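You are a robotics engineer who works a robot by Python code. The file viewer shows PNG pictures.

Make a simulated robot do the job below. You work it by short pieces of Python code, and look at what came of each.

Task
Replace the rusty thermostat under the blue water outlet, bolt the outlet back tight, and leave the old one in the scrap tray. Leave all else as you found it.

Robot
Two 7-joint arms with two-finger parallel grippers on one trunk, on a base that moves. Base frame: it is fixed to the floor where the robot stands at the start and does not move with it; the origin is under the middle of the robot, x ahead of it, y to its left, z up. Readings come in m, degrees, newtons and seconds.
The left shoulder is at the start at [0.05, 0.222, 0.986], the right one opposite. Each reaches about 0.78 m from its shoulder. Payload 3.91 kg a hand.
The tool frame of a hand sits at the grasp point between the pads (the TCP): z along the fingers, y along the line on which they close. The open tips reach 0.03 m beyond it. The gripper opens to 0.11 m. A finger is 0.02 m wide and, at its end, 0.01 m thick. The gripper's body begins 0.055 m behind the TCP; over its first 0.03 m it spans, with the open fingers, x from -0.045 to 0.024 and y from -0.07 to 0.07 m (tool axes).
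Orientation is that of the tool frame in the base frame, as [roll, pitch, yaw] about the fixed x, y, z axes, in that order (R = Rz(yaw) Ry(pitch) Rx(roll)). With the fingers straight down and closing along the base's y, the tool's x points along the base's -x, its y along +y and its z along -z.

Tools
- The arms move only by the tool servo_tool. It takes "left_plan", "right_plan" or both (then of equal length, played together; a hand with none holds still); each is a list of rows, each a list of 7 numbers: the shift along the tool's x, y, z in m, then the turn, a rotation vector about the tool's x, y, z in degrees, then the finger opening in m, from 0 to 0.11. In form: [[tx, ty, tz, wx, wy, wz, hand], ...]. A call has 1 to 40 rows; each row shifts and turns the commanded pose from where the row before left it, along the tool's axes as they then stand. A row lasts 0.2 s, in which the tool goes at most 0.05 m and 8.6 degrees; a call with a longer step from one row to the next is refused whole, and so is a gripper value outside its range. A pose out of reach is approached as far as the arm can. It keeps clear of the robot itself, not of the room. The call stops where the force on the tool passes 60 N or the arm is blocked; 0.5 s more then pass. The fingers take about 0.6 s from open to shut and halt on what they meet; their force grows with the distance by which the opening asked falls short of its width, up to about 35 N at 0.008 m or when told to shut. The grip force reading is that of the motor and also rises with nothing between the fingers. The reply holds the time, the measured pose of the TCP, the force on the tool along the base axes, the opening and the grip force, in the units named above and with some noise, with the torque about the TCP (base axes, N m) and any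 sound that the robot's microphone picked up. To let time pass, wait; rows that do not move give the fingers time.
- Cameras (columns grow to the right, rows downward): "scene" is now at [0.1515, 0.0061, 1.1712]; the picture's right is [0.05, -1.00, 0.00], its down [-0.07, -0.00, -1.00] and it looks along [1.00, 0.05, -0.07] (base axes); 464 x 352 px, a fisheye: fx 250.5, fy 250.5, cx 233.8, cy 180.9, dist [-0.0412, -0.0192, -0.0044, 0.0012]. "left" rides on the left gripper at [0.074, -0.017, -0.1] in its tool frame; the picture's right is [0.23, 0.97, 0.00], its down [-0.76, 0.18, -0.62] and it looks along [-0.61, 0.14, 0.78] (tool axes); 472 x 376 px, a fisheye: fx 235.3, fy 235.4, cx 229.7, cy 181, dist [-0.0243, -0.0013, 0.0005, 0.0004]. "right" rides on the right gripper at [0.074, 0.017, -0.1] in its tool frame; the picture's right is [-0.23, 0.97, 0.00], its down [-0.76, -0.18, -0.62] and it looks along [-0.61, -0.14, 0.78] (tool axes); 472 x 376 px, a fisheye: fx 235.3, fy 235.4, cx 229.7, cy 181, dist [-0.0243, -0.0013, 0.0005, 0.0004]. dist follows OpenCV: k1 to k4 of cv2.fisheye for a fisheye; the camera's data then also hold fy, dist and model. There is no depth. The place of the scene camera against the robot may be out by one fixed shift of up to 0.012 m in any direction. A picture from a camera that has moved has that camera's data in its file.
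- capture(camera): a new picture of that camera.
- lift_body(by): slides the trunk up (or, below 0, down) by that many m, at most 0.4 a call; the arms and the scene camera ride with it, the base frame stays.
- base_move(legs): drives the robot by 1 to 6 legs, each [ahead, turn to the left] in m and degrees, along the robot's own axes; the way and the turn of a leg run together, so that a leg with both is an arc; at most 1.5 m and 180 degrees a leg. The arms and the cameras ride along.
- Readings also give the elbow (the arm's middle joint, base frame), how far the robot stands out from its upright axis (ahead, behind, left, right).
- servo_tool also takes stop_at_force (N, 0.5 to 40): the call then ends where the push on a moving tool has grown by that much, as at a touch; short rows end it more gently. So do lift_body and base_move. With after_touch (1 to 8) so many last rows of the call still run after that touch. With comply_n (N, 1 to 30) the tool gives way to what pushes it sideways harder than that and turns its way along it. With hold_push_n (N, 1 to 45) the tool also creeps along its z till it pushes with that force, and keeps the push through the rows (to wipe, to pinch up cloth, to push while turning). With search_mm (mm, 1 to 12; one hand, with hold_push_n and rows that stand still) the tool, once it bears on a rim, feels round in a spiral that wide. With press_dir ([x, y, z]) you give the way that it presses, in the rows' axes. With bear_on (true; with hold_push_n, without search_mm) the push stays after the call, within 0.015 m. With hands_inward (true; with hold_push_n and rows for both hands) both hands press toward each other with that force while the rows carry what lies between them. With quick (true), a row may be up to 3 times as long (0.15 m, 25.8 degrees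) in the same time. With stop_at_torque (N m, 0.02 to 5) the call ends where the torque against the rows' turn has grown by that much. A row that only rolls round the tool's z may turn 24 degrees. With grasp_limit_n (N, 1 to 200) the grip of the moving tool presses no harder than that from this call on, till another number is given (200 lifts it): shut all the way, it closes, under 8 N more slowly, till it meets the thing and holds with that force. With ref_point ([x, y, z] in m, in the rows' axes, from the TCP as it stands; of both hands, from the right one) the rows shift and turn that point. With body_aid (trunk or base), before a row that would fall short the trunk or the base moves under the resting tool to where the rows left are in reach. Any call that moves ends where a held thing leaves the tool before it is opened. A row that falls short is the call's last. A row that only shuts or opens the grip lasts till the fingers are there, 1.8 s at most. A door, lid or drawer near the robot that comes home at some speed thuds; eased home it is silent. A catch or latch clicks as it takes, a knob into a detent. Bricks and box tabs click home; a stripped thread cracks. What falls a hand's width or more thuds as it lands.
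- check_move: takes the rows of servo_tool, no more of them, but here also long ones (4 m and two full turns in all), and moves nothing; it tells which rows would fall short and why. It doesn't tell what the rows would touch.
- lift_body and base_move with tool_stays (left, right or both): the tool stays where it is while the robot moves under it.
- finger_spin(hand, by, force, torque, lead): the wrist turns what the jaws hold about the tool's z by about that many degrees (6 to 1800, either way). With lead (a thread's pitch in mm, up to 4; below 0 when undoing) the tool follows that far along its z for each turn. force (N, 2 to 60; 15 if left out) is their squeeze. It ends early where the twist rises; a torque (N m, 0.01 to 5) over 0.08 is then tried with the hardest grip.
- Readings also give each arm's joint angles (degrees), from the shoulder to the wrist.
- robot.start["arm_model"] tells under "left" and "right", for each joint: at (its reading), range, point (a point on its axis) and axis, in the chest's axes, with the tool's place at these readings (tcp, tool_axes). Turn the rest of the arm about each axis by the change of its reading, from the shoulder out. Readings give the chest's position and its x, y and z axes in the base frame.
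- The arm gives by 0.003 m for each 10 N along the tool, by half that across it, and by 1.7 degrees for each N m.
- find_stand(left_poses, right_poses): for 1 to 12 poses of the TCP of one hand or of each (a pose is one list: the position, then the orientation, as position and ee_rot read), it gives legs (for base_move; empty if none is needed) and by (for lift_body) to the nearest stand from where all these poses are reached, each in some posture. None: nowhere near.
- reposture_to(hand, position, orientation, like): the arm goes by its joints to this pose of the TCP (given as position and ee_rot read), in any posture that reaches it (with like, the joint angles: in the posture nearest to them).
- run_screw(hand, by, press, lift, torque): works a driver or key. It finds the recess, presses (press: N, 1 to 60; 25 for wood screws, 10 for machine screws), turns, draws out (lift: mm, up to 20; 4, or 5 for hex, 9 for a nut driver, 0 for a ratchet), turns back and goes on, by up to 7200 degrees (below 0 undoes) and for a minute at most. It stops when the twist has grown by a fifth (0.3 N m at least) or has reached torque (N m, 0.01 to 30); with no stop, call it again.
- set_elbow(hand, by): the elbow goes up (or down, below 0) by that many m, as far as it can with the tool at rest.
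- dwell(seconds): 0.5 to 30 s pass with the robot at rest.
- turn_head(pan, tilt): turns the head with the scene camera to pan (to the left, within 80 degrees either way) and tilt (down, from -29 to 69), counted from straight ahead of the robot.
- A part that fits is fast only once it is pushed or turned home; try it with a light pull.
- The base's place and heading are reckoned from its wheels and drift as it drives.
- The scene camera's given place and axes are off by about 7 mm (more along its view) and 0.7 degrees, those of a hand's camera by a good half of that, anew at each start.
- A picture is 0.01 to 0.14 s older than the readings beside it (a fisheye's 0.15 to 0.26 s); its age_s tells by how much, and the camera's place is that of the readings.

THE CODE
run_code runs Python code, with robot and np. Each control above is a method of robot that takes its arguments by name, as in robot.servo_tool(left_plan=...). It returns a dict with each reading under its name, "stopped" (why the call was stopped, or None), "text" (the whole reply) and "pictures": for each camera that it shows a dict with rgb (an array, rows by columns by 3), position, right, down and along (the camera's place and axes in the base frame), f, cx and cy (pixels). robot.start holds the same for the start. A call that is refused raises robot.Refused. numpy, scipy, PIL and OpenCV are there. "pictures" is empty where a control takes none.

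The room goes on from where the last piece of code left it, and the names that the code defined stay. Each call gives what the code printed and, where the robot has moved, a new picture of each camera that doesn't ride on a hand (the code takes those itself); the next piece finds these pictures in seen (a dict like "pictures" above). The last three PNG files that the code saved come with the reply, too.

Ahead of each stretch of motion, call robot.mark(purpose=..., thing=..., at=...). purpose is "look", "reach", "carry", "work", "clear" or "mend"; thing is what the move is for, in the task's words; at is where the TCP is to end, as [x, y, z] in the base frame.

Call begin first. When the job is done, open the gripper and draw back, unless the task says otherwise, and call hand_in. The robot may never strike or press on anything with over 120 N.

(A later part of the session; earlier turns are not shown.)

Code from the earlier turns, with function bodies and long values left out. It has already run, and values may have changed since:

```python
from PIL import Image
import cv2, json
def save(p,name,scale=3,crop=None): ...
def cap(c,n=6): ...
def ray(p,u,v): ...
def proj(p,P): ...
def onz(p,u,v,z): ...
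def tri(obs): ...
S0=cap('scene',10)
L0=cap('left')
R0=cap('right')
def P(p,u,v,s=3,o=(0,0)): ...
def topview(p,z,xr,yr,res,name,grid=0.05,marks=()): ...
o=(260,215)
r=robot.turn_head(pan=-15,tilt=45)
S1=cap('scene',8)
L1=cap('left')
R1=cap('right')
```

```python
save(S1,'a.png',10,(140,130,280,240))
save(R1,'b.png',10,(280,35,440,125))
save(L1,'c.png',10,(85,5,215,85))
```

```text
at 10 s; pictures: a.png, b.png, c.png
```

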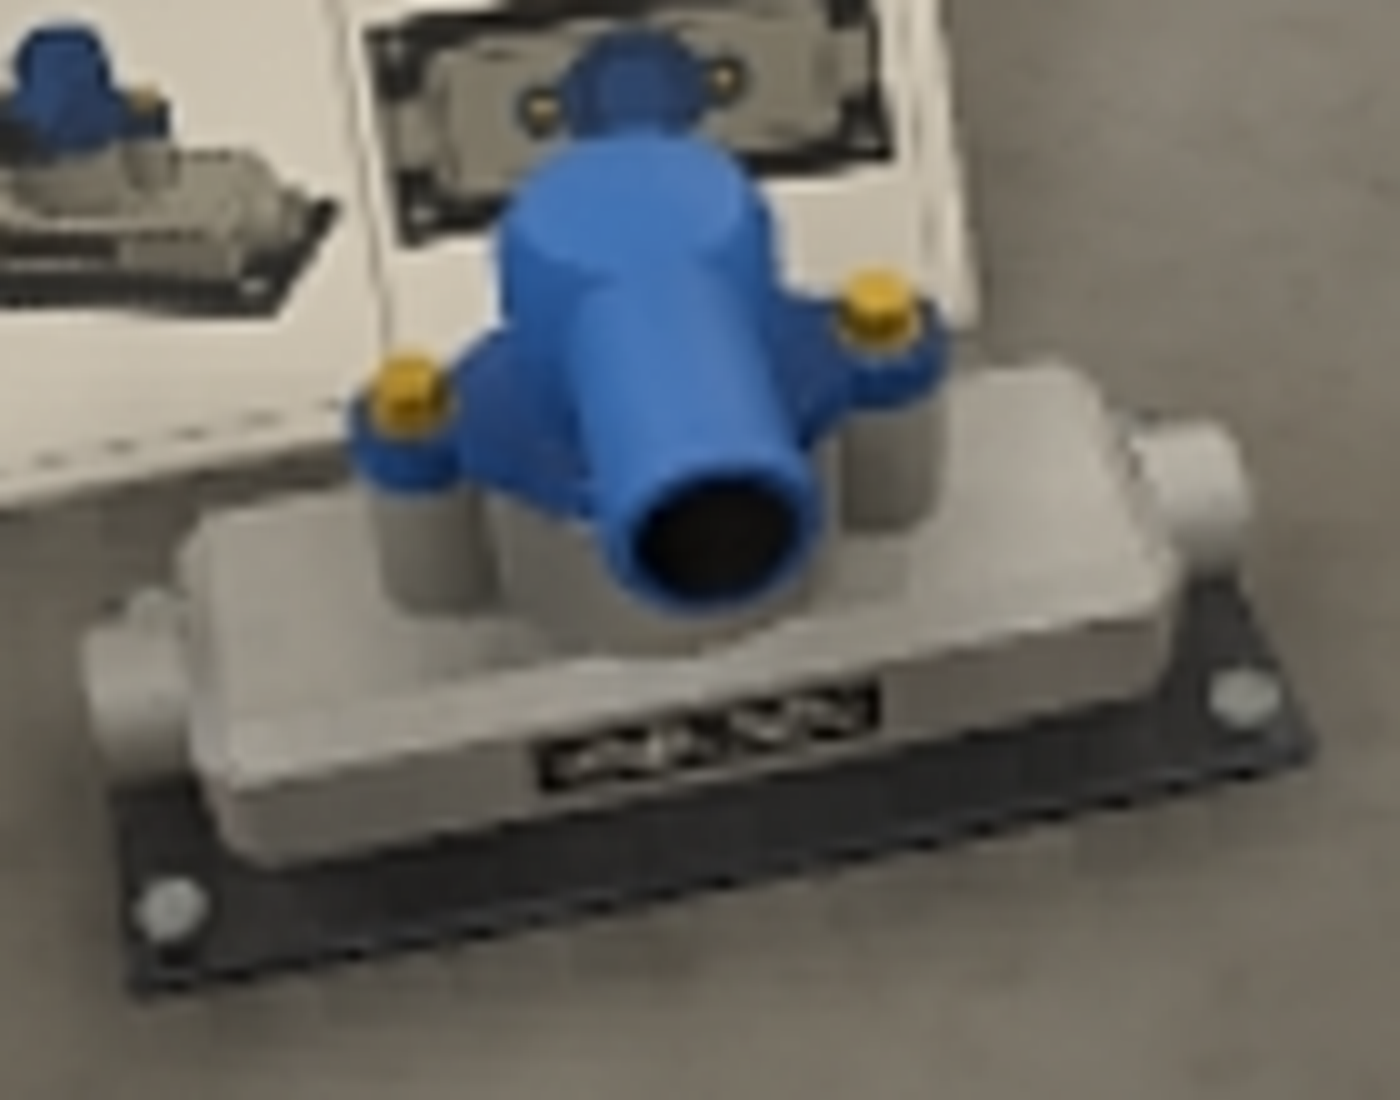

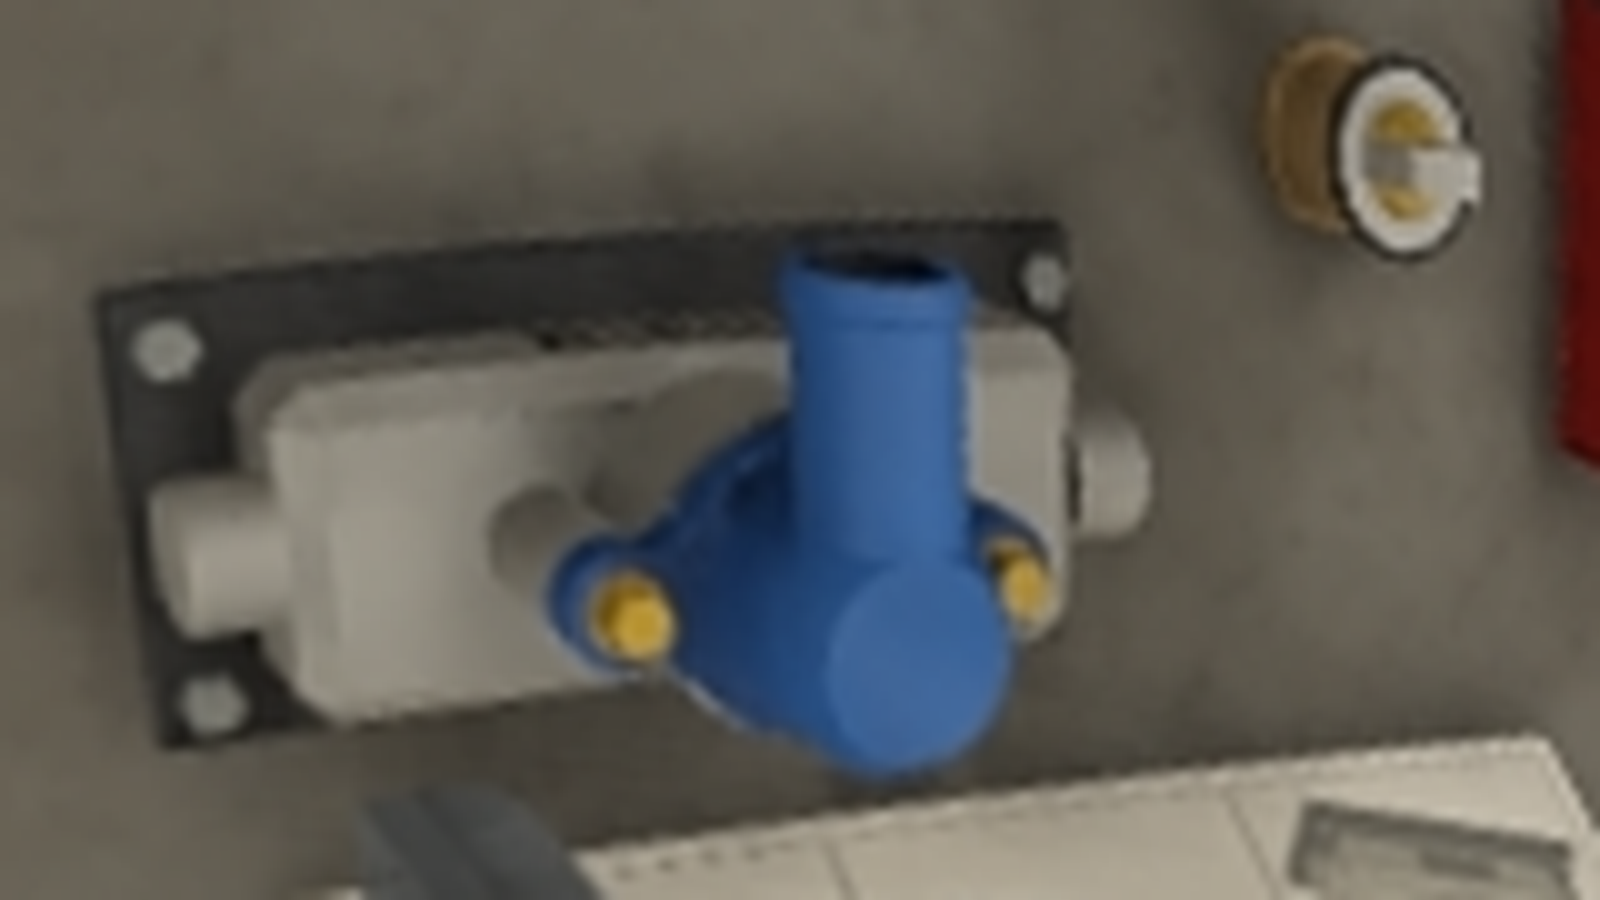

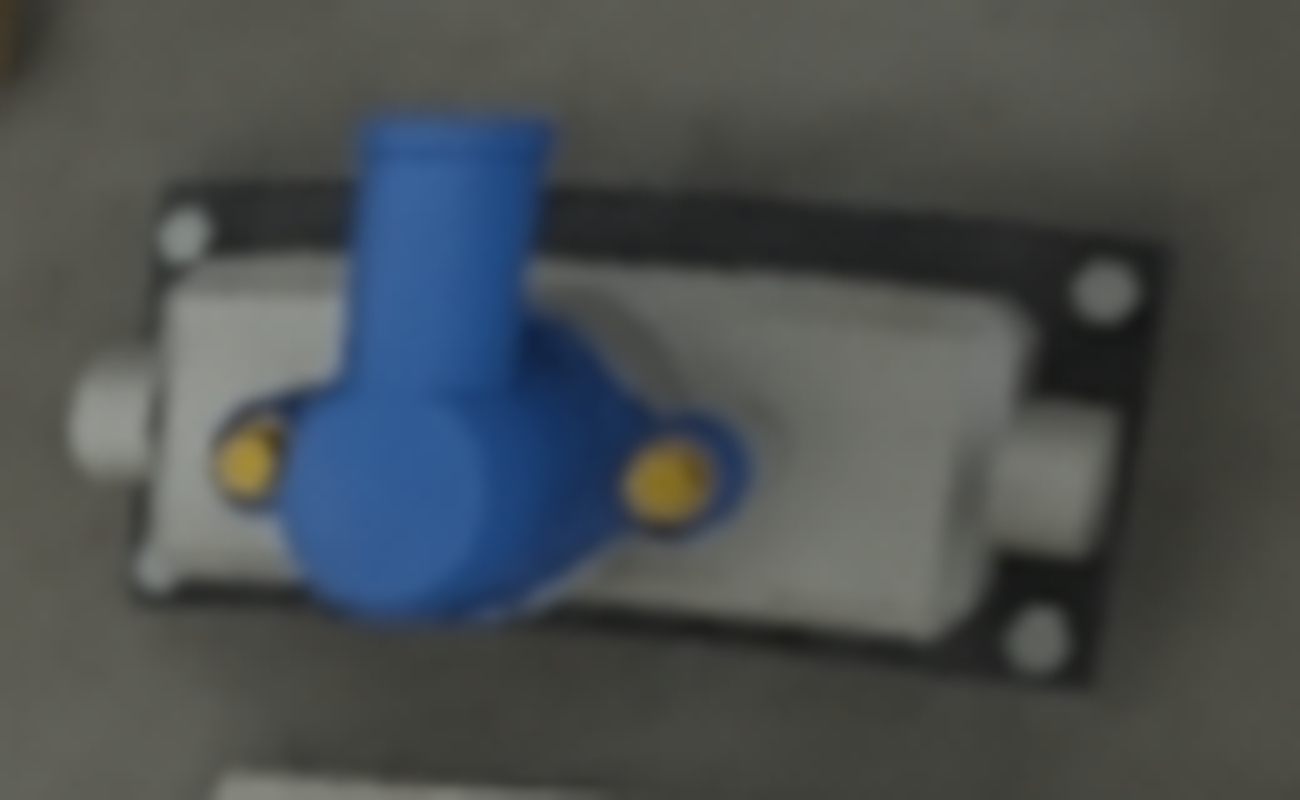

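```python
save(S1,'a.png',12,(295,140,400,230))
save(R1,'b.png',10,(140,35,275,145))
save(S1,'c.png',16,(80,215,135,270))
```

```text
at 10 s; pictures: a.png, b.png, c.png
```

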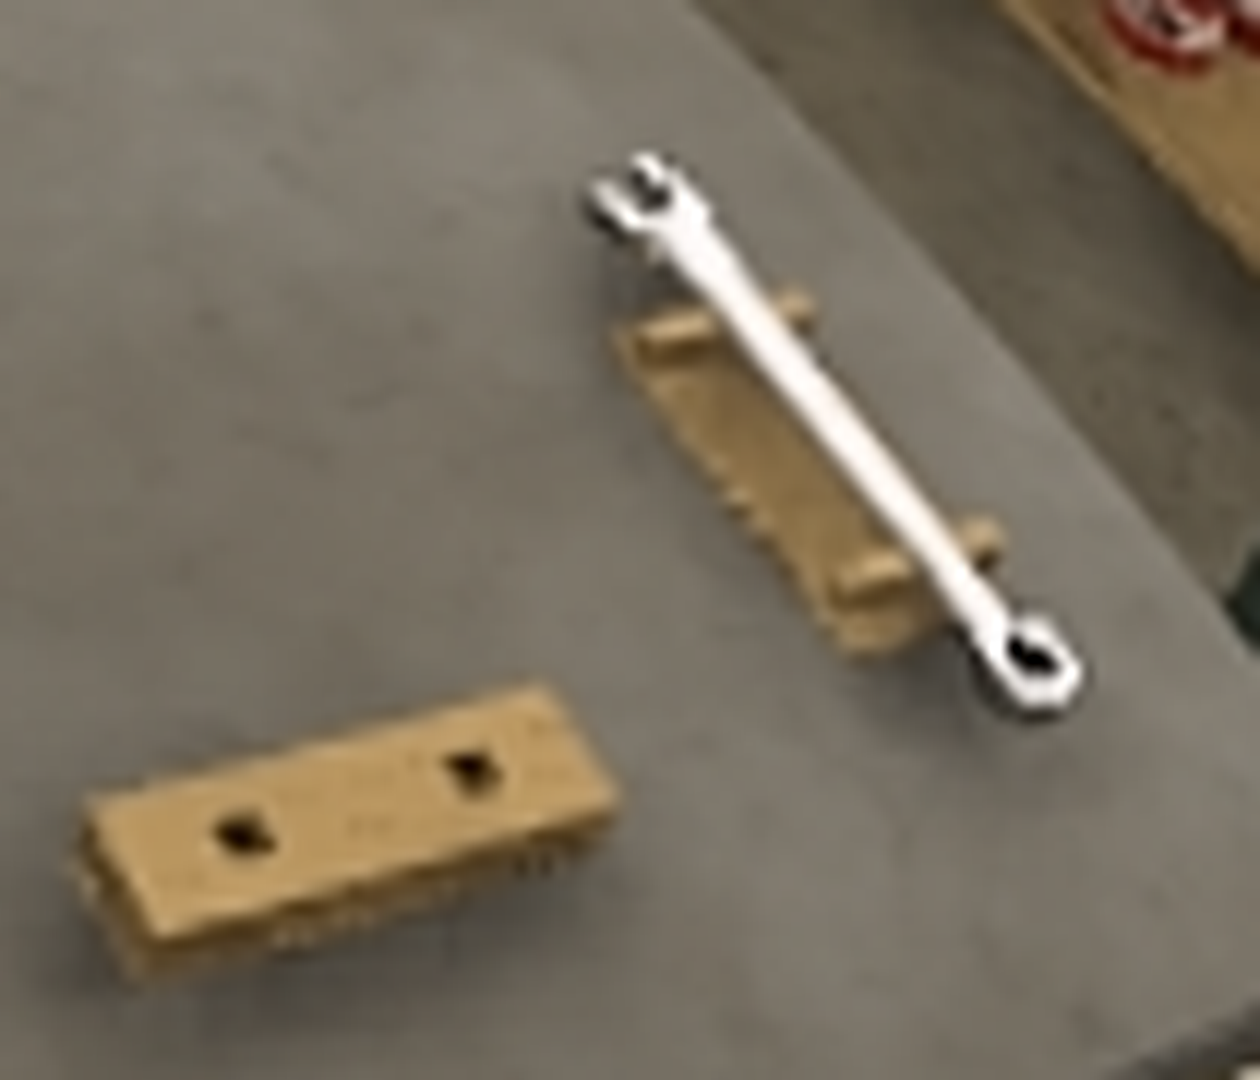

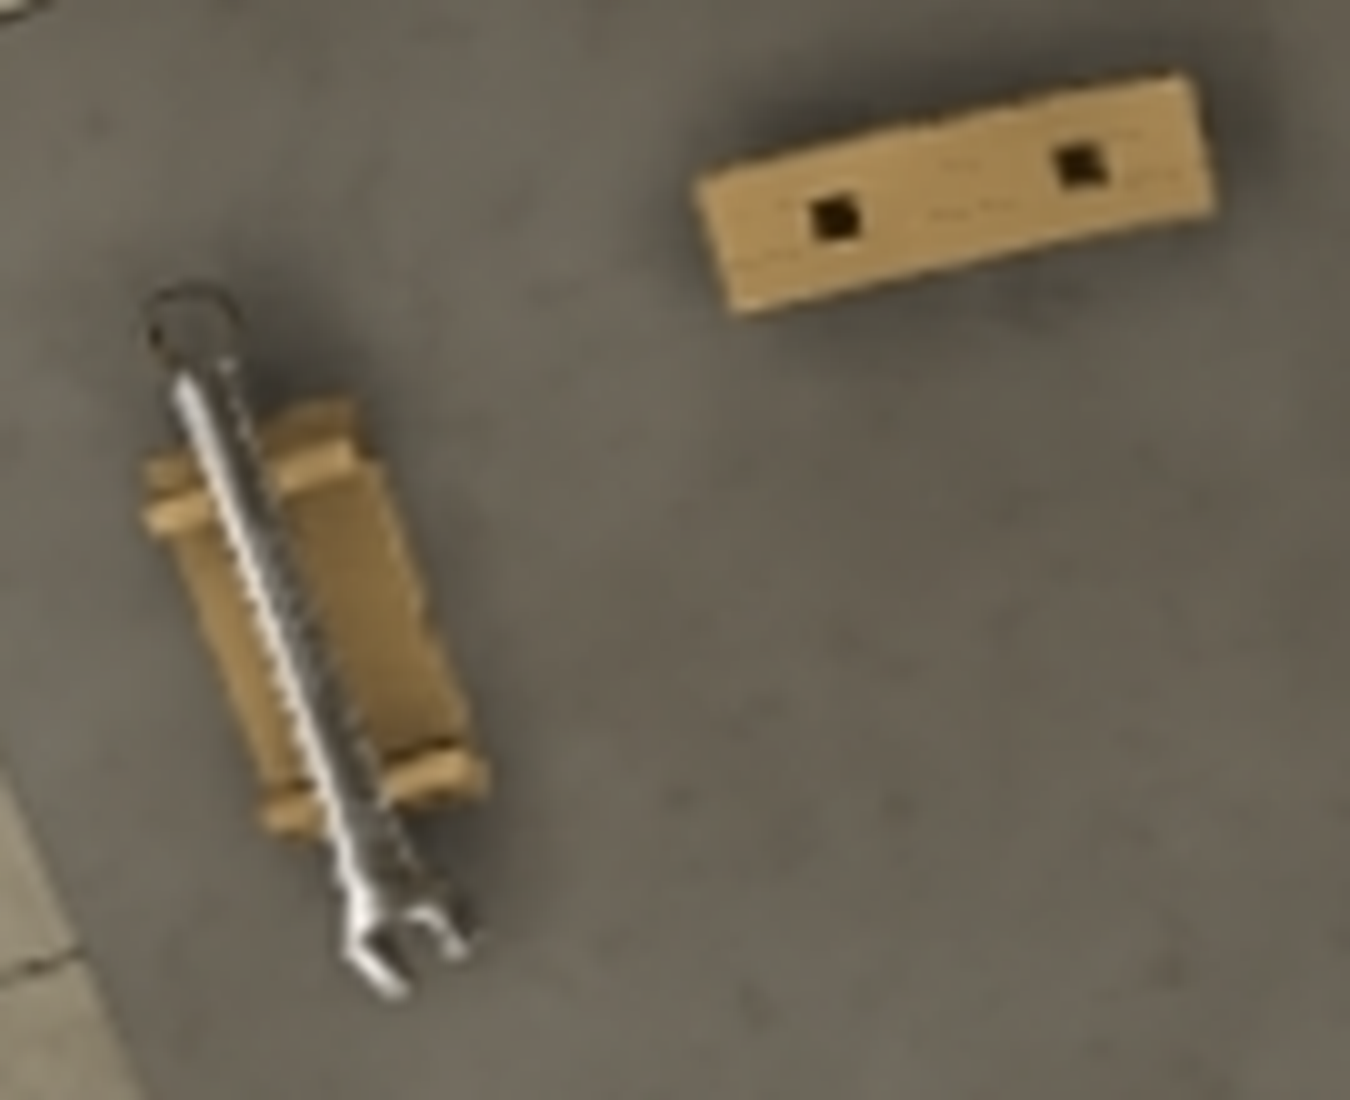

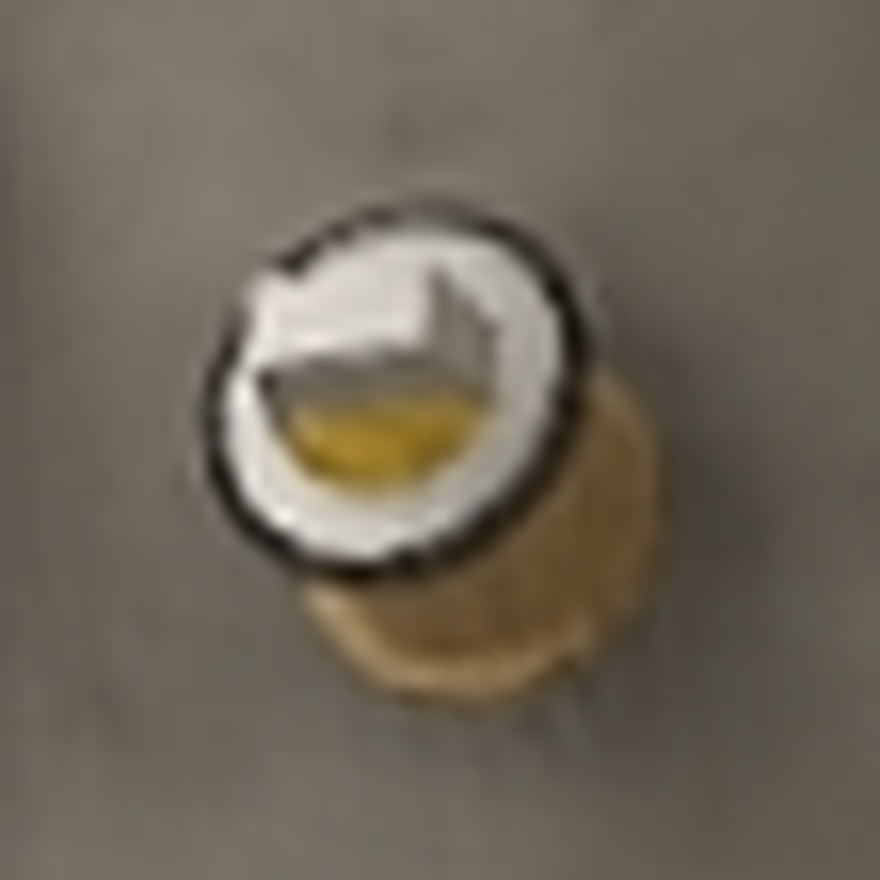

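```python
from scipy.spatial.transform import Rotation as Rot, Slerp
from scipy.optimize import least_squares
np.set_printoptions(precision=4,suppress=True,linewidth=150)
PIC={'S1':('scene',S1),'L1':('left',L1),'R1':('right',R1)}
CAL={c:np.zeros(6) for c in ['scene','left','right']}
def fix(p,e):
    q=dict(p); M=np.stack([p['right'],p['down'],p['along']],1)
    U,_,V=np.linalg.svd(M); M=U@V
    q['position']=p['position']+M@e[:3]
    M=M@Rot.from_rotvec(e[3:]).as_matrix()
    q['right'],q['down'],q['along']=M.T
    return q
def C(n): return fix(PIC[n][1],CAL[PIC[n][0]])
OBS={}
def ob(pic,s,o,**kw):
    for k,(u,v) in kw.items(): OBS.setdefault(k,{})[pic]=(o[0]+u/s-.5,o[1]+v/s-.5)
ob('S1',10,(140,130),bL=(408,378),bR=(879,291),pFL=(171,909),pFR=(1246,693),top=(635,203))
ob('R1',10,(280,35),bL=(1025,588),bR=(642,622),pFL=(1044,281),pFR=(167,350),pBR=(214,705),top=(918,660),th=(1448,176))
ob('L1',10,(85,5),bL=(660,486),bR=(244,465),pFL=(1105,291),pFR=(184,236),pBL=(1038,640),top=(385,497))
ob('S1',12,(295,140),hL=(243,835),hR=(473,771),ring=(1034,660),jawL=(598,190),jawR=(640,158),kFR=(620,798),kBR=(543,682),kBL=(86,803),kFL=(160,940))
ob('R1',10,(140,35),hL=(1081,165),hR=(836,217),ring=(191,330),jawL=(462,955),jawR=(402,995),kFR=(695,181),kBR=(735,319),kBL=(1217,210),kFL=(1188,70))
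ob('L1',3,(0,0),hL=(224,27),hR=(179.5,33.5),th=(747.5,84))
ob('S1',16,(80,215),th=(343,312))
PT={}
def ba(show=True):
    global PT
    names=[k for k in OBS if len(OBS[k])>=2]
    cams=list(CAL)
    x0=np.concatenate([CAL[c] for c in cams]+[tri([(C(n),*uv) for n,uv in OBS[k].items()])[0] for k in names])
    def res(x):
        cal={c:x[6*i:6*i+6] for i,c in enumerate(cams)}
        ps={n:fix(p,cal[c]) for n,(c,p) in PIC.items()}
        out=[]
        for c in cams:
            s=1 if c=='scene' else .55
            out+=list(cal[c][:3]/(0.005*s))+list(cal[c][3:]/np.radians(.5*s))
        for j,k in enumerate(names):
            X=x[18+3*j:21+3*j]
            for n,uv in OBS[k].items(): out+=list((proj(ps[n],X)-uv)/0.35)
        return np.array(out)
    s=least_squares(res,x0,x_scale=0.001,loss='soft_l1',f_scale=2)
    cov=np.linalg.inv(s.jac.T@s.jac); sd=np.sqrt(np.diag(cov))
    for i,c in enumerate(cams):
        CAL[c]=s.x[6*i:6*i+6]
        if show: print(c,CAL[c][:3]*1e3,np.degrees(CAL[c][3:]),'sd',(sd[6*i:6*i+3]*1e3).round(1),np.degrees(sd[6*i+3:6*i+6]).round(2))
    for j,k in enumerate(names):
        PT[k]=s.x[18+3*j:21+3*j]
        if show: print(k,PT[k],(sd[18+3*j:21+3*j]*1e3).round(1),{n:tuple(float(a) for a in np.round(proj(C(n),PT[k])-uv,1)) for n,uv in OBS[k].items()})
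ba()
```

```text
scene [-0.5472  0.4187 -3.5772] [-0.1075  0.224  -0.4853] sd [2.8 3.7 2.8] [0.4  0.28 0.25]
left [ 0.3627 -0.5653 -3.6081] [0.0499 0.1083 0.1731] sd [2.5 2.3 2.8] [0.24 0.23 0.2 ]
right [0.5175 0.7451 5.7076] [-0.2023 -0.2723  0.0176] sd [2.6 2.2 3.1] [0.26 0.25 0.2 ]
bL [ 0.8248 -0.1538  0.9461] [3.  2.5 5.2] {'S1': (-0.2, -0.1), 'R1': (-0.2, -0.2), 'L1': (-0.0, 0.0)}
bR [ 0.8374 -0.242   0.9461] [3.1 2.4 5.2] {'S1': (0.1, 0.2), 'R1': (0.1, 0.3), 'L1': (-0.0, -0.2)}
pFL [ 0.7745 -0.0942  0.8581] [3.  2.9 6.3] {'S1': (0.2, -0.0), 'R1': (0.1, -0.1), 'L1': (0.1, 0.1)}
pFR [ 0.8056 -0.3138  0.8584] [3.1 2.7 6.2] {'S1': (0.1, 0.1), 'R1': (0.1, 0.0), 'L1': (-0.0, 0.1)}
top [ 0.8314 -0.1978  0.9761] [3.  2.4 4.9] {'S1': (-0.3, 0.1), 'R1': (-0.1, -0.0), 'L1': (-0.3, -0.0)}
th [0.7229 0.0048 0.894 ] [2.8 3.5 6. ] {'R1': (-0.2, -0.0), 'L1': (0.2, -0.1), 'S1': (0.0, -0.2)}
hL [ 0.7621 -0.4123  0.8607] [3.  3.1 6.3] {'S1': (0.1, 0.0), 'R1': (0.1, 0.0), 'L1': (0.1, 0.0)}
hR [ 0.7689 -0.4613  0.8609] [3.  3.5 6.4] {'S1': (0.2, 0.0), 'R1': (0.1, 0.1), 'L1': (0.1, -0.0)}
ring [ 0.7704 -0.594   0.8674] [3.2 4.9 6.7] {'S1': (-0.1, -0.0), 'R1': (-0.1, -0.1)}
jawL [ 0.9271 -0.5662  0.8579] [4.8 4.9 7.6] {'S1': (-0.2, -0.1), 'R1': (-0.1, -0.1)}
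jawR [ 0.9346 -0.5816  0.8602] [4.9 5.1 7.7] {'S1': (-0.0, -0.0), 'R1': (-0.0, -0.0)}
kFR [ 0.7579 -0.488   0.8611] [3.  3.7 6.4] {'S1': (0.2, 0.1), 'R1': (0.1, 0.1)}
kBR [ 0.7878 -0.4842  0.8602] [3.2 3.7 6.5] {'S1': (-0.1, -0.1), 'R1': (-0.1, -0.1)}
kBL [ 0.7732 -0.3861  0.8607] [3.  3.  6.2] {'S1': (0.0, 0.0), 'R1': (0.0, 0.0)}
kFL [ 0.7432 -0.3899  0.8607] [2.9 3.  6.2] {'S1': (-0.0, -0.0), 'R1': (-0.0, -0.0)}
at 10 s; pictures: none, as the robot has not moved
```

```python
r=robot.capture(camera='right'); print(r.keys())
def Rdown(h,tilt=0):  # tool x heading h (deg), fingers down
    return Rot.from_euler('xyz',[180,0,h],degrees=True)*Rot.from_euler('y',tilt,degrees=True)
AM=robot.start['arm_model']
def fk(hand,q):
    m=AM[hand]; T=np.eye(4); pts=[]
    for i in range(7):
        a=np.array(m['axis'][i]);a=a/np.linalg.norm(a);p=np.array(m['point'][i])
        pts.append(T[:3,:3]@p+T[:3,3])
        R=Rot.from_rotvec(a*np.radians(q[i]-m['at'][i])).as_matrix()
        A=np.eye(4);A[:3,:3]=R;A[:3,3]=p-R@p;T=T@A
    return T[:3,:3]@np.array(m['tcp'])+T[:3,3],T[:3,:3]@np.array(m['tool_axes']).T,pts
def rows_from(p0,R0,seq):
    rows=[];p=np.array(p0,float);R=R0
    for q,Q,g in seq:
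        rows.append([float(a) for a in list(R.inv().apply(np.array(q)-p))+list(np.degrees((R.inv()*Q).as_rotvec()))+[g]]);p=np.array(q,float);R=Q
    return rows
p0=np.array([0.7736,-0.446,1.2442]);R0_=Rot.from_euler('xyz',[-179.9,-0.1,-172.5],degrees=True)
for t in (0,-15):
  for x,y in ((0.865,-0.583),(0.9,-0.579)):
    print(t,x,robot.check_move(right_plan=rows_from(p0,R0_,[([x,y,0.97],Rdown(187.7,t),.035),([x,y,0.88],Rdown(187.7,t),.035)]))['text'])
```

```text
dict_keys(['stopped', 'text', 'taken', 'pictures'])
0 0.865 every row is in reach
0 0.9 right hand would fall short: row 2 (row 2: joint 1, 7 at its end (1 is at the shoulder); short by 0.056 m and 0.0 degrees; another posture of the arm reaches the last pose; with body_aid the robot looks for a place from which the rows are in reach)
-15 0.865 every row is in reach
-15 0.9 every row is in reach
at 10 s; pictures: scene
```

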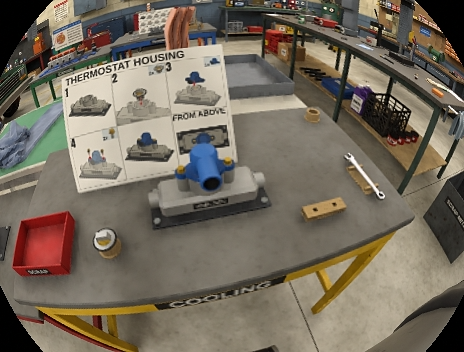

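```python
ST={}
LOG=[]
def upd(r):
    ST.update({k:v for k,v in r.items() if k!='pictures'}); LOG.append(dict(ST)); return r
def pose(h): return np.array(ST[h+'_position'],float),Rot.from_euler('xyz',ST[h+'_ee_rot'],degrees=True)
def show(h,r=None):
    print('t',ST['clock'],'p',ST[h+'_position'],'rot',ST[h+'_ee_rot'],'F',ST[h+'_contact_force'],'T',ST[h+'_wrist_torque'],'open',ST[h+'_opening'],'gf',ST[h+'_gripper_force'],'\n  q',ST[h+'_joint angles'],'chest z',ST['chest position'][2],'stopped',ST['stopped'])
    for l in ST['text'].split('\n'):
        if l.split(':')[0] not in robot.start: print('  >>',l)
ST.update({'right_position':[0.7736,-0.446,1.2442],'right_ee_rot':[-179.9,-0.1,-172.5],'right_opening':.11,'left_position':[0.8046,-0.0063,1.2815],'left_ee_rot':[180,0,-172.6],'left_opening':.11})
def path(p0,R0,g0,wps,step=0.04,astep=7.5,blend=0.0,ease=True):
    # wps: list of (p,R,g); dense polyline, corner-smoothed, resampled with eased speed
    Ps=[np.array(p0,float)];Rs=[R0];Gs=[g0];S=[0.]
    for p,R,g in wps:
        p=np.array(p,float)
        d=max(np.linalg.norm(p-Ps[-1])/step,np.degrees((Rs[-1].inv()*R).magnitude())/astep,1e-3)
        Ps.append(p);Rs.append(R);Gs.append(g);S.append(S[-1]+d)
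    Ps=np.array(Ps);S=np.array(S);sl=Slerp(S,Rot.concatenate(Rs))
    def at(s):
        p=np.array([np.interp(s,S,Ps[:,i]) for i in range(3)])
        for k in range(1,len(S)-1):
            b=min(blend,(S[k]-S[k-1])/2,(S[k+1]-S[k])/2)
            if b>0 and abs(s-S[k])<b:
                t=(s-S[k]+b)/(2*b)
                A=np.array([np.interp(S[k]-b,S,Ps[:,i]) for i in range(3)]);B=np.array([np.interp(S[k]+b,S,Ps[:,i]) for i in range(3)])
                p=(1-t)**2*A+2*t*(1-t)*Ps[k]+t*t*B
        return p
    n=1
    while True:
        w=np.array([min(1,(i+.6)/2,(n-i-.5)/2.2) if ease else 1 for i in range(n)])
        if w.sum()>=S[-1]: break
        n+=1
    ss=np.minimum(np.cumsum(w)/w.sum()*S[-1],S[-1])
    return [(at(s),sl(s),float(np.interp(s,S,Gs))) for s in ss]
GR={'left':.11,'right':.11}
def go(h,wps,step=0.04,astep=7.5,blend=1.0,ease=True,check=False,hold=0,quiet=False,**kw):
    p0,R0=pose(h)
    wps=[(w[0],w[1],w[2] if len(w)>2 else GR[h]) for w in wps]
    seq=path(p0,R0,GR[h],wps,step,astep,blend,ease)
    rows=rows_from(p0,R0,seq)+[[0,0,0,0,0,0,wps[-1][2]]]*hold
    if check:
        print(len(rows),robot.check_move(**{h+'_plan':rows})['text']);return
    r=upd(robot.servo_tool(**{h+'_plan':rows},**kw));GR[h]=wps[-1][2]
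    if not quiet: show(h)
    return r
def snap(name,c,n=6):
    PIC[name]=(c,cap(c,n)); return PIC[name][1]
robot.mark(purpose='reach',thing='the wrench',at=[0.864,-0.584,0.88])
go('right',[([0.864,-0.584,0.94],Rdown(187.7),.036)],step=0.045)
save(snap('R2','right'),'a.png')
```

```text
t 12.5 p [0.8655, -0.5843, 0.9404] rot [180.0, -0.1, -172.6] F [-0.1, -0.6, 0.1] T [-0.01, 0.02, -0.01] open 0.0349 gf 0.0 
  q [-50.1, 122.9, 27.3, 81.6, -63.8, 67.6, -172.2] chest z 1.1359 stopped None
  >> right joints allow a turn about the tool's z of: [360.0, 0.0]
at 13 s; pictures: scene, a.png
```

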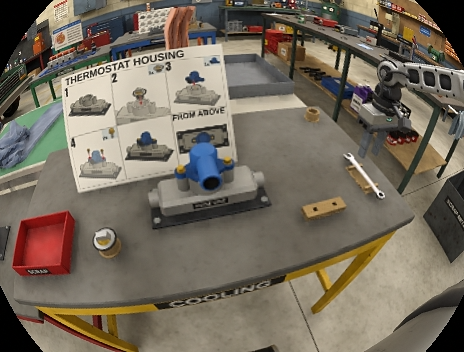

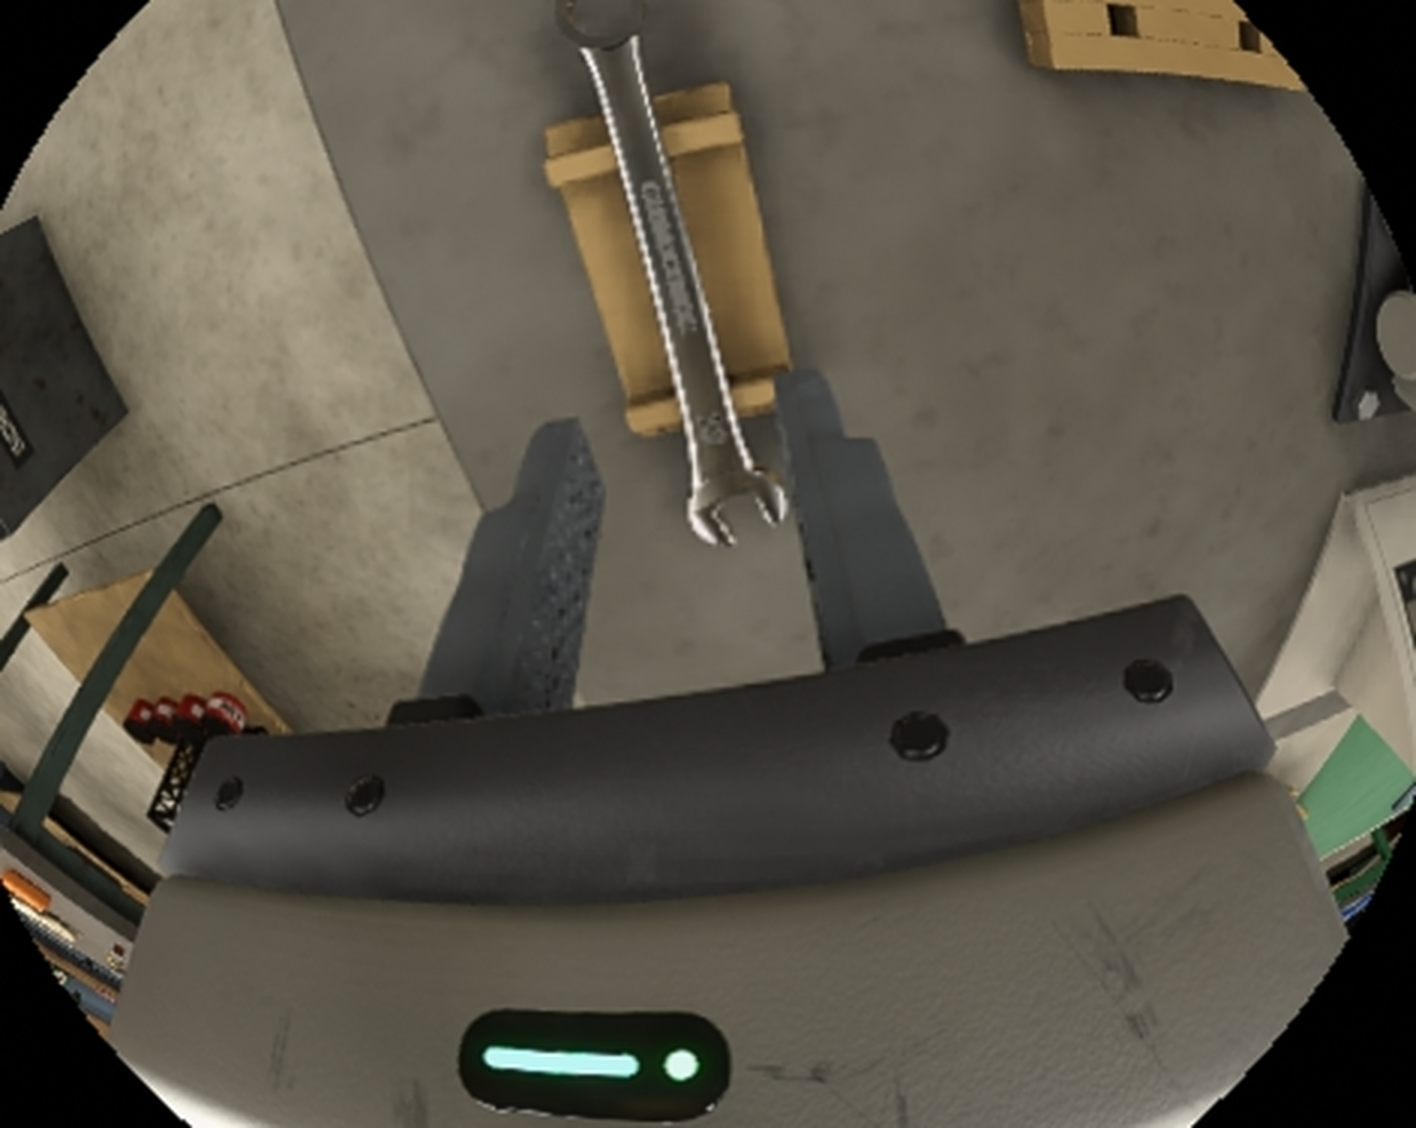

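```python
R2=PIC['R2'][1]
save(R2,'a.png',14,(170,0,260,70))
save(R2,'b.png',14,(195,110,285,190))
save(R2,'c.png',9,(330,0,472,150))
```

```text
at 13 s; pictures: a.png, b.png, c.png
```

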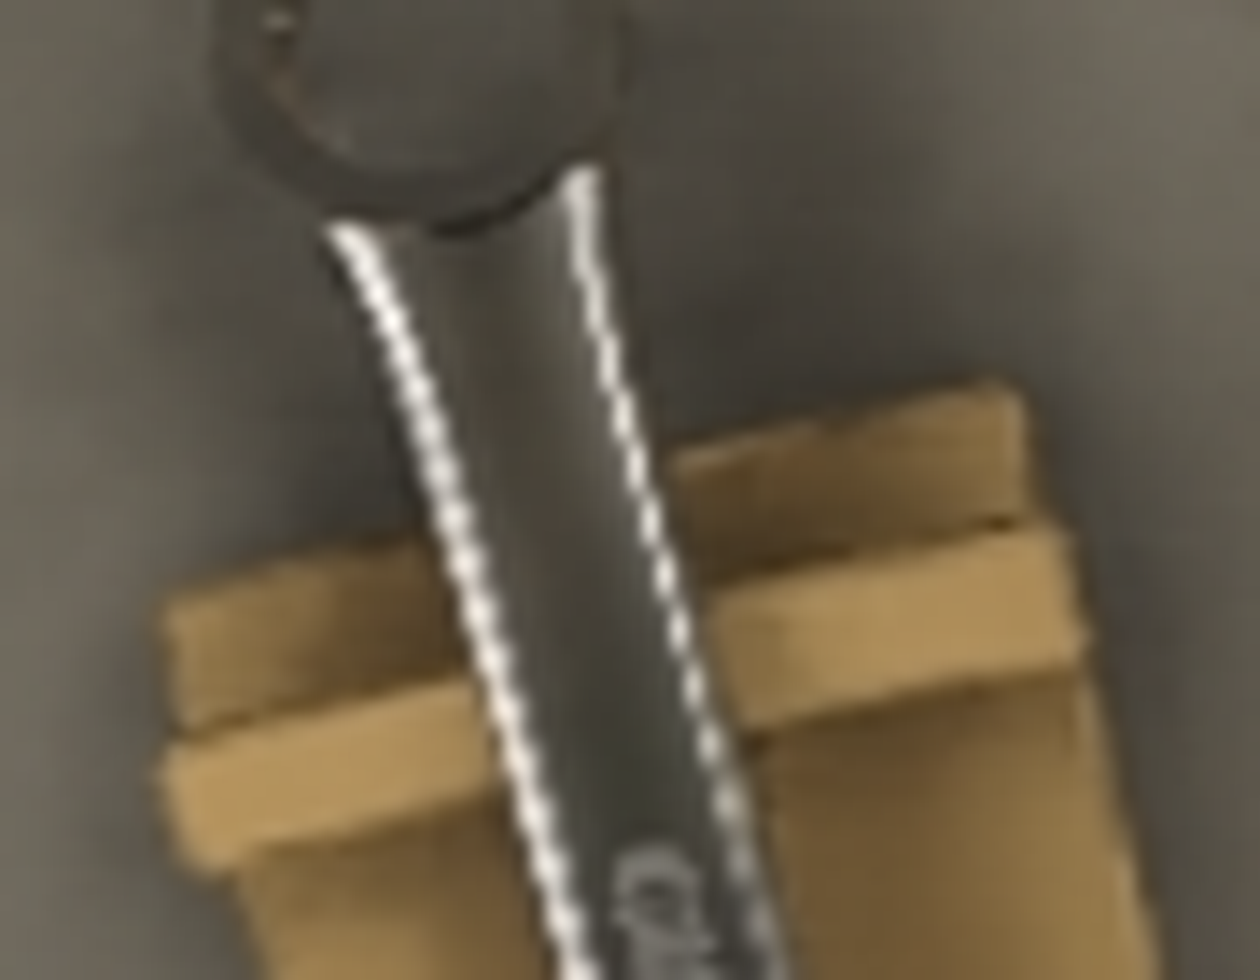

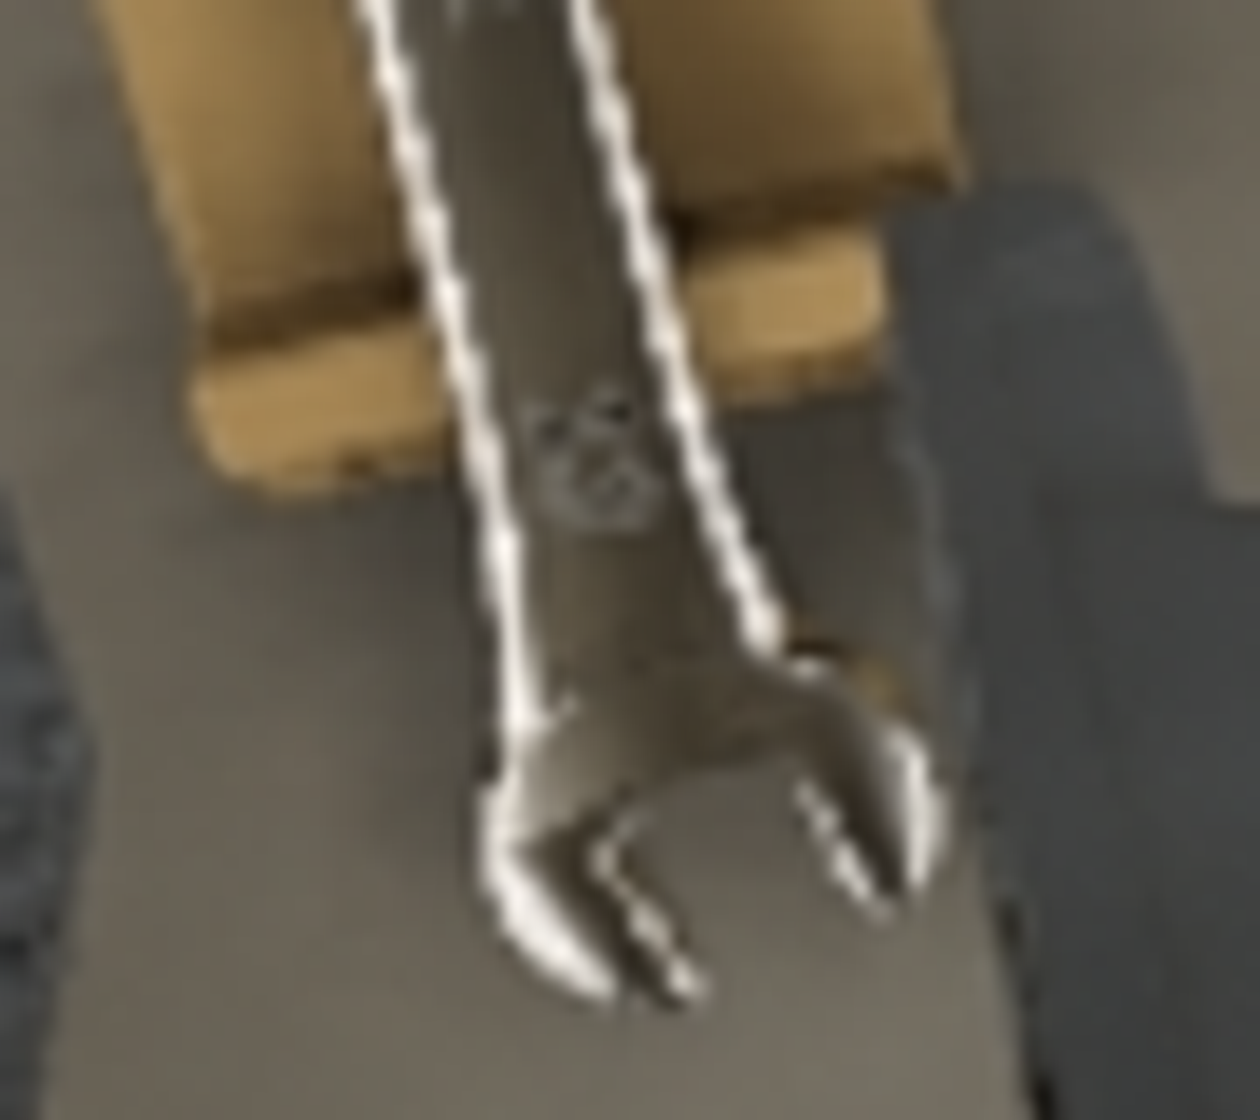

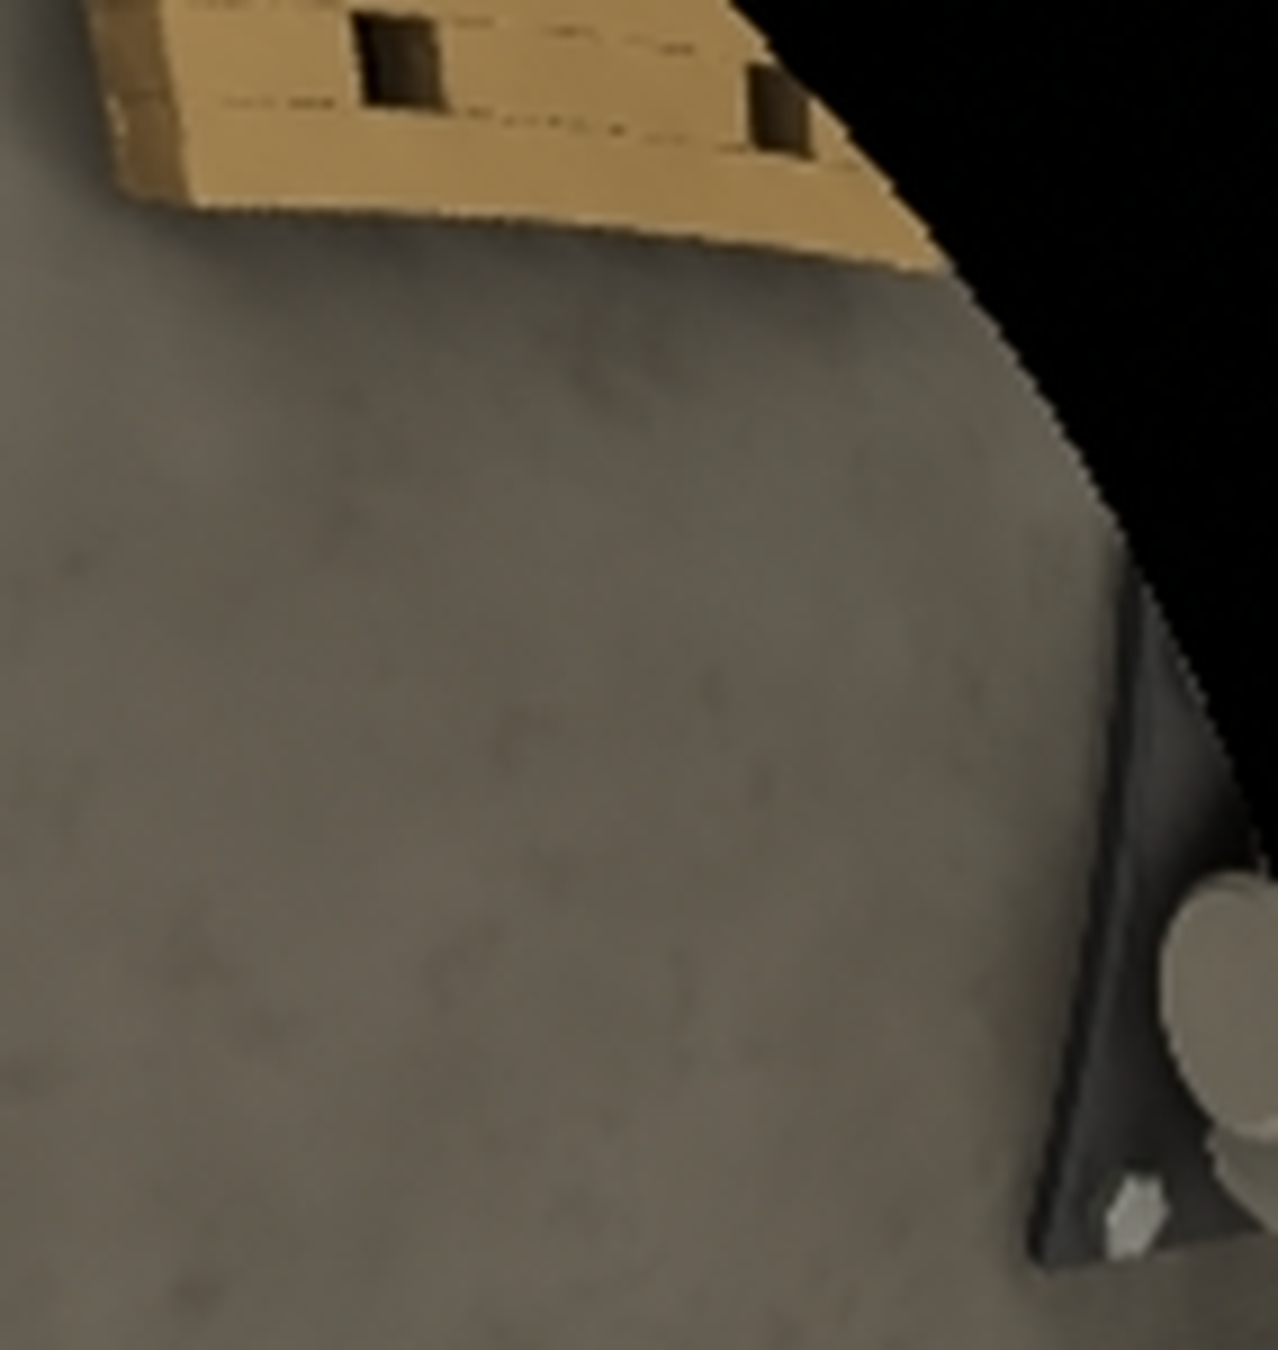

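```python
ob('R2',14,(170,0),ring=(421,25),r1R=(180,812),r1L=(1072,592))
ob('R2',14,(195,110),jawL=(895,905),jawR=(668,1003),r2R=(210,422))
ob('R2',9,(330,0),hR=(399,60),hL=(779,110),kBR=(190,208),pBR=(1140,1215))
ob('R1',10,(140,35),r1R=(151,522),r1L=(355,452),r2R=(270,820),r2L=(478,767))
ob('S1',12,(295,140),r1R=(995,530),r1L=(838,580),r2R=(810,300),r2L=(641,337))
ba()
topview(C('R2'),0.862,(0.74,0.96),(-0.66,-0.50),0.0002,'a.png',0.02)
topview(C('S1'),0.862,(0.74,0.96),(-0.66,-0.50),0.0002,'b.png',0.02)
```

```text
scene [-0.7513  3.4012 -3.8981] [ 0.1964  0.031  -0.4511] sd [2.6 3.2 2.8] [0.33 0.23 0.22]
left [ 1.6702  0.6845 -3.2891] [-0.0568  0.2722  0.1202] sd [2.4 2.2 2.7] [0.23 0.22 0.18]
right [-1.1945  0.8861  6.373 ] [-0.357  -0.0308  0.0692] sd [2.3 2.2 3. ] [0.09 0.09 0.17]
bL [ 0.8268 -0.1516  0.9439] [2.6 2.1 3.4] {'S1': (-0.1, -0.1), 'R1': (-0.2, -0.2), 'L1': (0.0, 0.0)}
bR [ 0.8397 -0.2405  0.9437] [2.6 2.1 3.2] {'S1': (0.1, 0.2), 'R1': (0.1, 0.3), 'L1': (-0.1, -0.2)}
pFL [ 0.7761 -0.0915  0.8556] [2.7 2.3 4. ] {'S1': (0.2, -0.0), 'R1': (0.1, -0.1), 'L1': (0.1, 0.1)}
pFR [ 0.808  -0.3127  0.8552] [2.6 2.2 3.4] {'S1': (0.1, 0.1), 'R1': (0.2, 0.0), 'L1': (-0.1, 0.1)}
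top [ 0.8335 -0.1959  0.9739] [2.6 2.1 3.2] {'S1': (-0.3, 0.1), 'R1': (-0.1, 0.0), 'L1': (-0.3, -0.0)}
pBR [ 0.8909 -0.3013  0.8554] [2.5 2.5 2.9] {'R1': (-0.0, 0.2), 'R2': (0.0, -0.1)}
th [0.7239 0.0079 0.8918] [2.7 2.5 4.1] {'R1': (-0.3, -0.1), 'L1': (0.3, -0.1), 'S1': (0.0, -0.3)}
hL [ 0.7646 -0.4122  0.8565] [2.4 2.3 2.8] {'S1': (0.1, 0.2), 'R1': (-0.0, 0.1), 'L1': (0.1, 0.1), 'R2': (0.1, -0.0)}
hR [ 0.7716 -0.4615  0.8566] [2.4 2.3 2.8] {'S1': (0.2, 0.1), 'R1': (0.1, 0.3), 'L1': (0.1, 0.0), 'R2': (0.0, -0.0)}
ring [ 0.7737 -0.5962  0.862 ] [2.5 2.3 3.1] {'S1': (-0.1, 0.2), 'R1': (-0.4, 0.3), 'R2': (0.1, -0.0)}
jawL [ 0.9284 -0.5642  0.8593] [2.8 2.3 3.3] {'S1': (-0.1, -0.7), 'R1': (0.4, -0.1), 'R2': (-0.2, -0.1)}
jawR [ 0.9357 -0.5801  0.8594] [2.9 2.3 3.4] {'S1': (0.0, 0.0), 'R1': (0.4, -0.6), 'R2': (-0.1, 0.2)}
kFR [ 0.7602 -0.4882  0.8574] [2.6 2.4 3.3] {'S1': (0.2, 0.1), 'R1': (0.2, 0.1)}
kBR [ 0.7902 -0.4843  0.8569] [2.5 2.3 2.9] {'S1': (-0.0, -0.0), 'R1': (-0.1, -0.1), 'R2': (0.0, 0.0)}
kBL [ 0.7755 -0.3856  0.8573] [2.6 2.3 3.4] {'S1': (0.1, 0.0), 'R1': (0.1, 0.1)}
kFL [ 0.7453 -0.3895  0.8571] [2.5 2.3 3.3] {'S1': (0.0, 0.0), 'R1': (0.0, 0.0)}
r1R [ 0.8154 -0.6157  0.8547] [2.6 2.3 3.3] {'R2': (0.1, 0.0), 'R1': (-0.1, -0.0), 'S1': (0.1, 0.1)}
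r1L [ 0.8089 -0.5672  0.8537] [2.5 2.3 3.1] {'R2': (-0.1, -0.1), 'R1': (0.3, 0.2), 'S1': (-0.1, -0.1)}
r2R [ 0.8903 -0.6051  0.8542] [2.8 2.3 3.5] {'R2': (0.1, 0.0), 'R1': (-0.4, -0.1), 'S1': (-0.2, 0.0)}
r2L [ 0.8851 -0.5549  0.8525] [2.9 2.5 3.7] {'R1': (-0.3, -0.2), 'S1': (-0.4, -0.2)}
at 13 s; pictures: a.png, b.png
```

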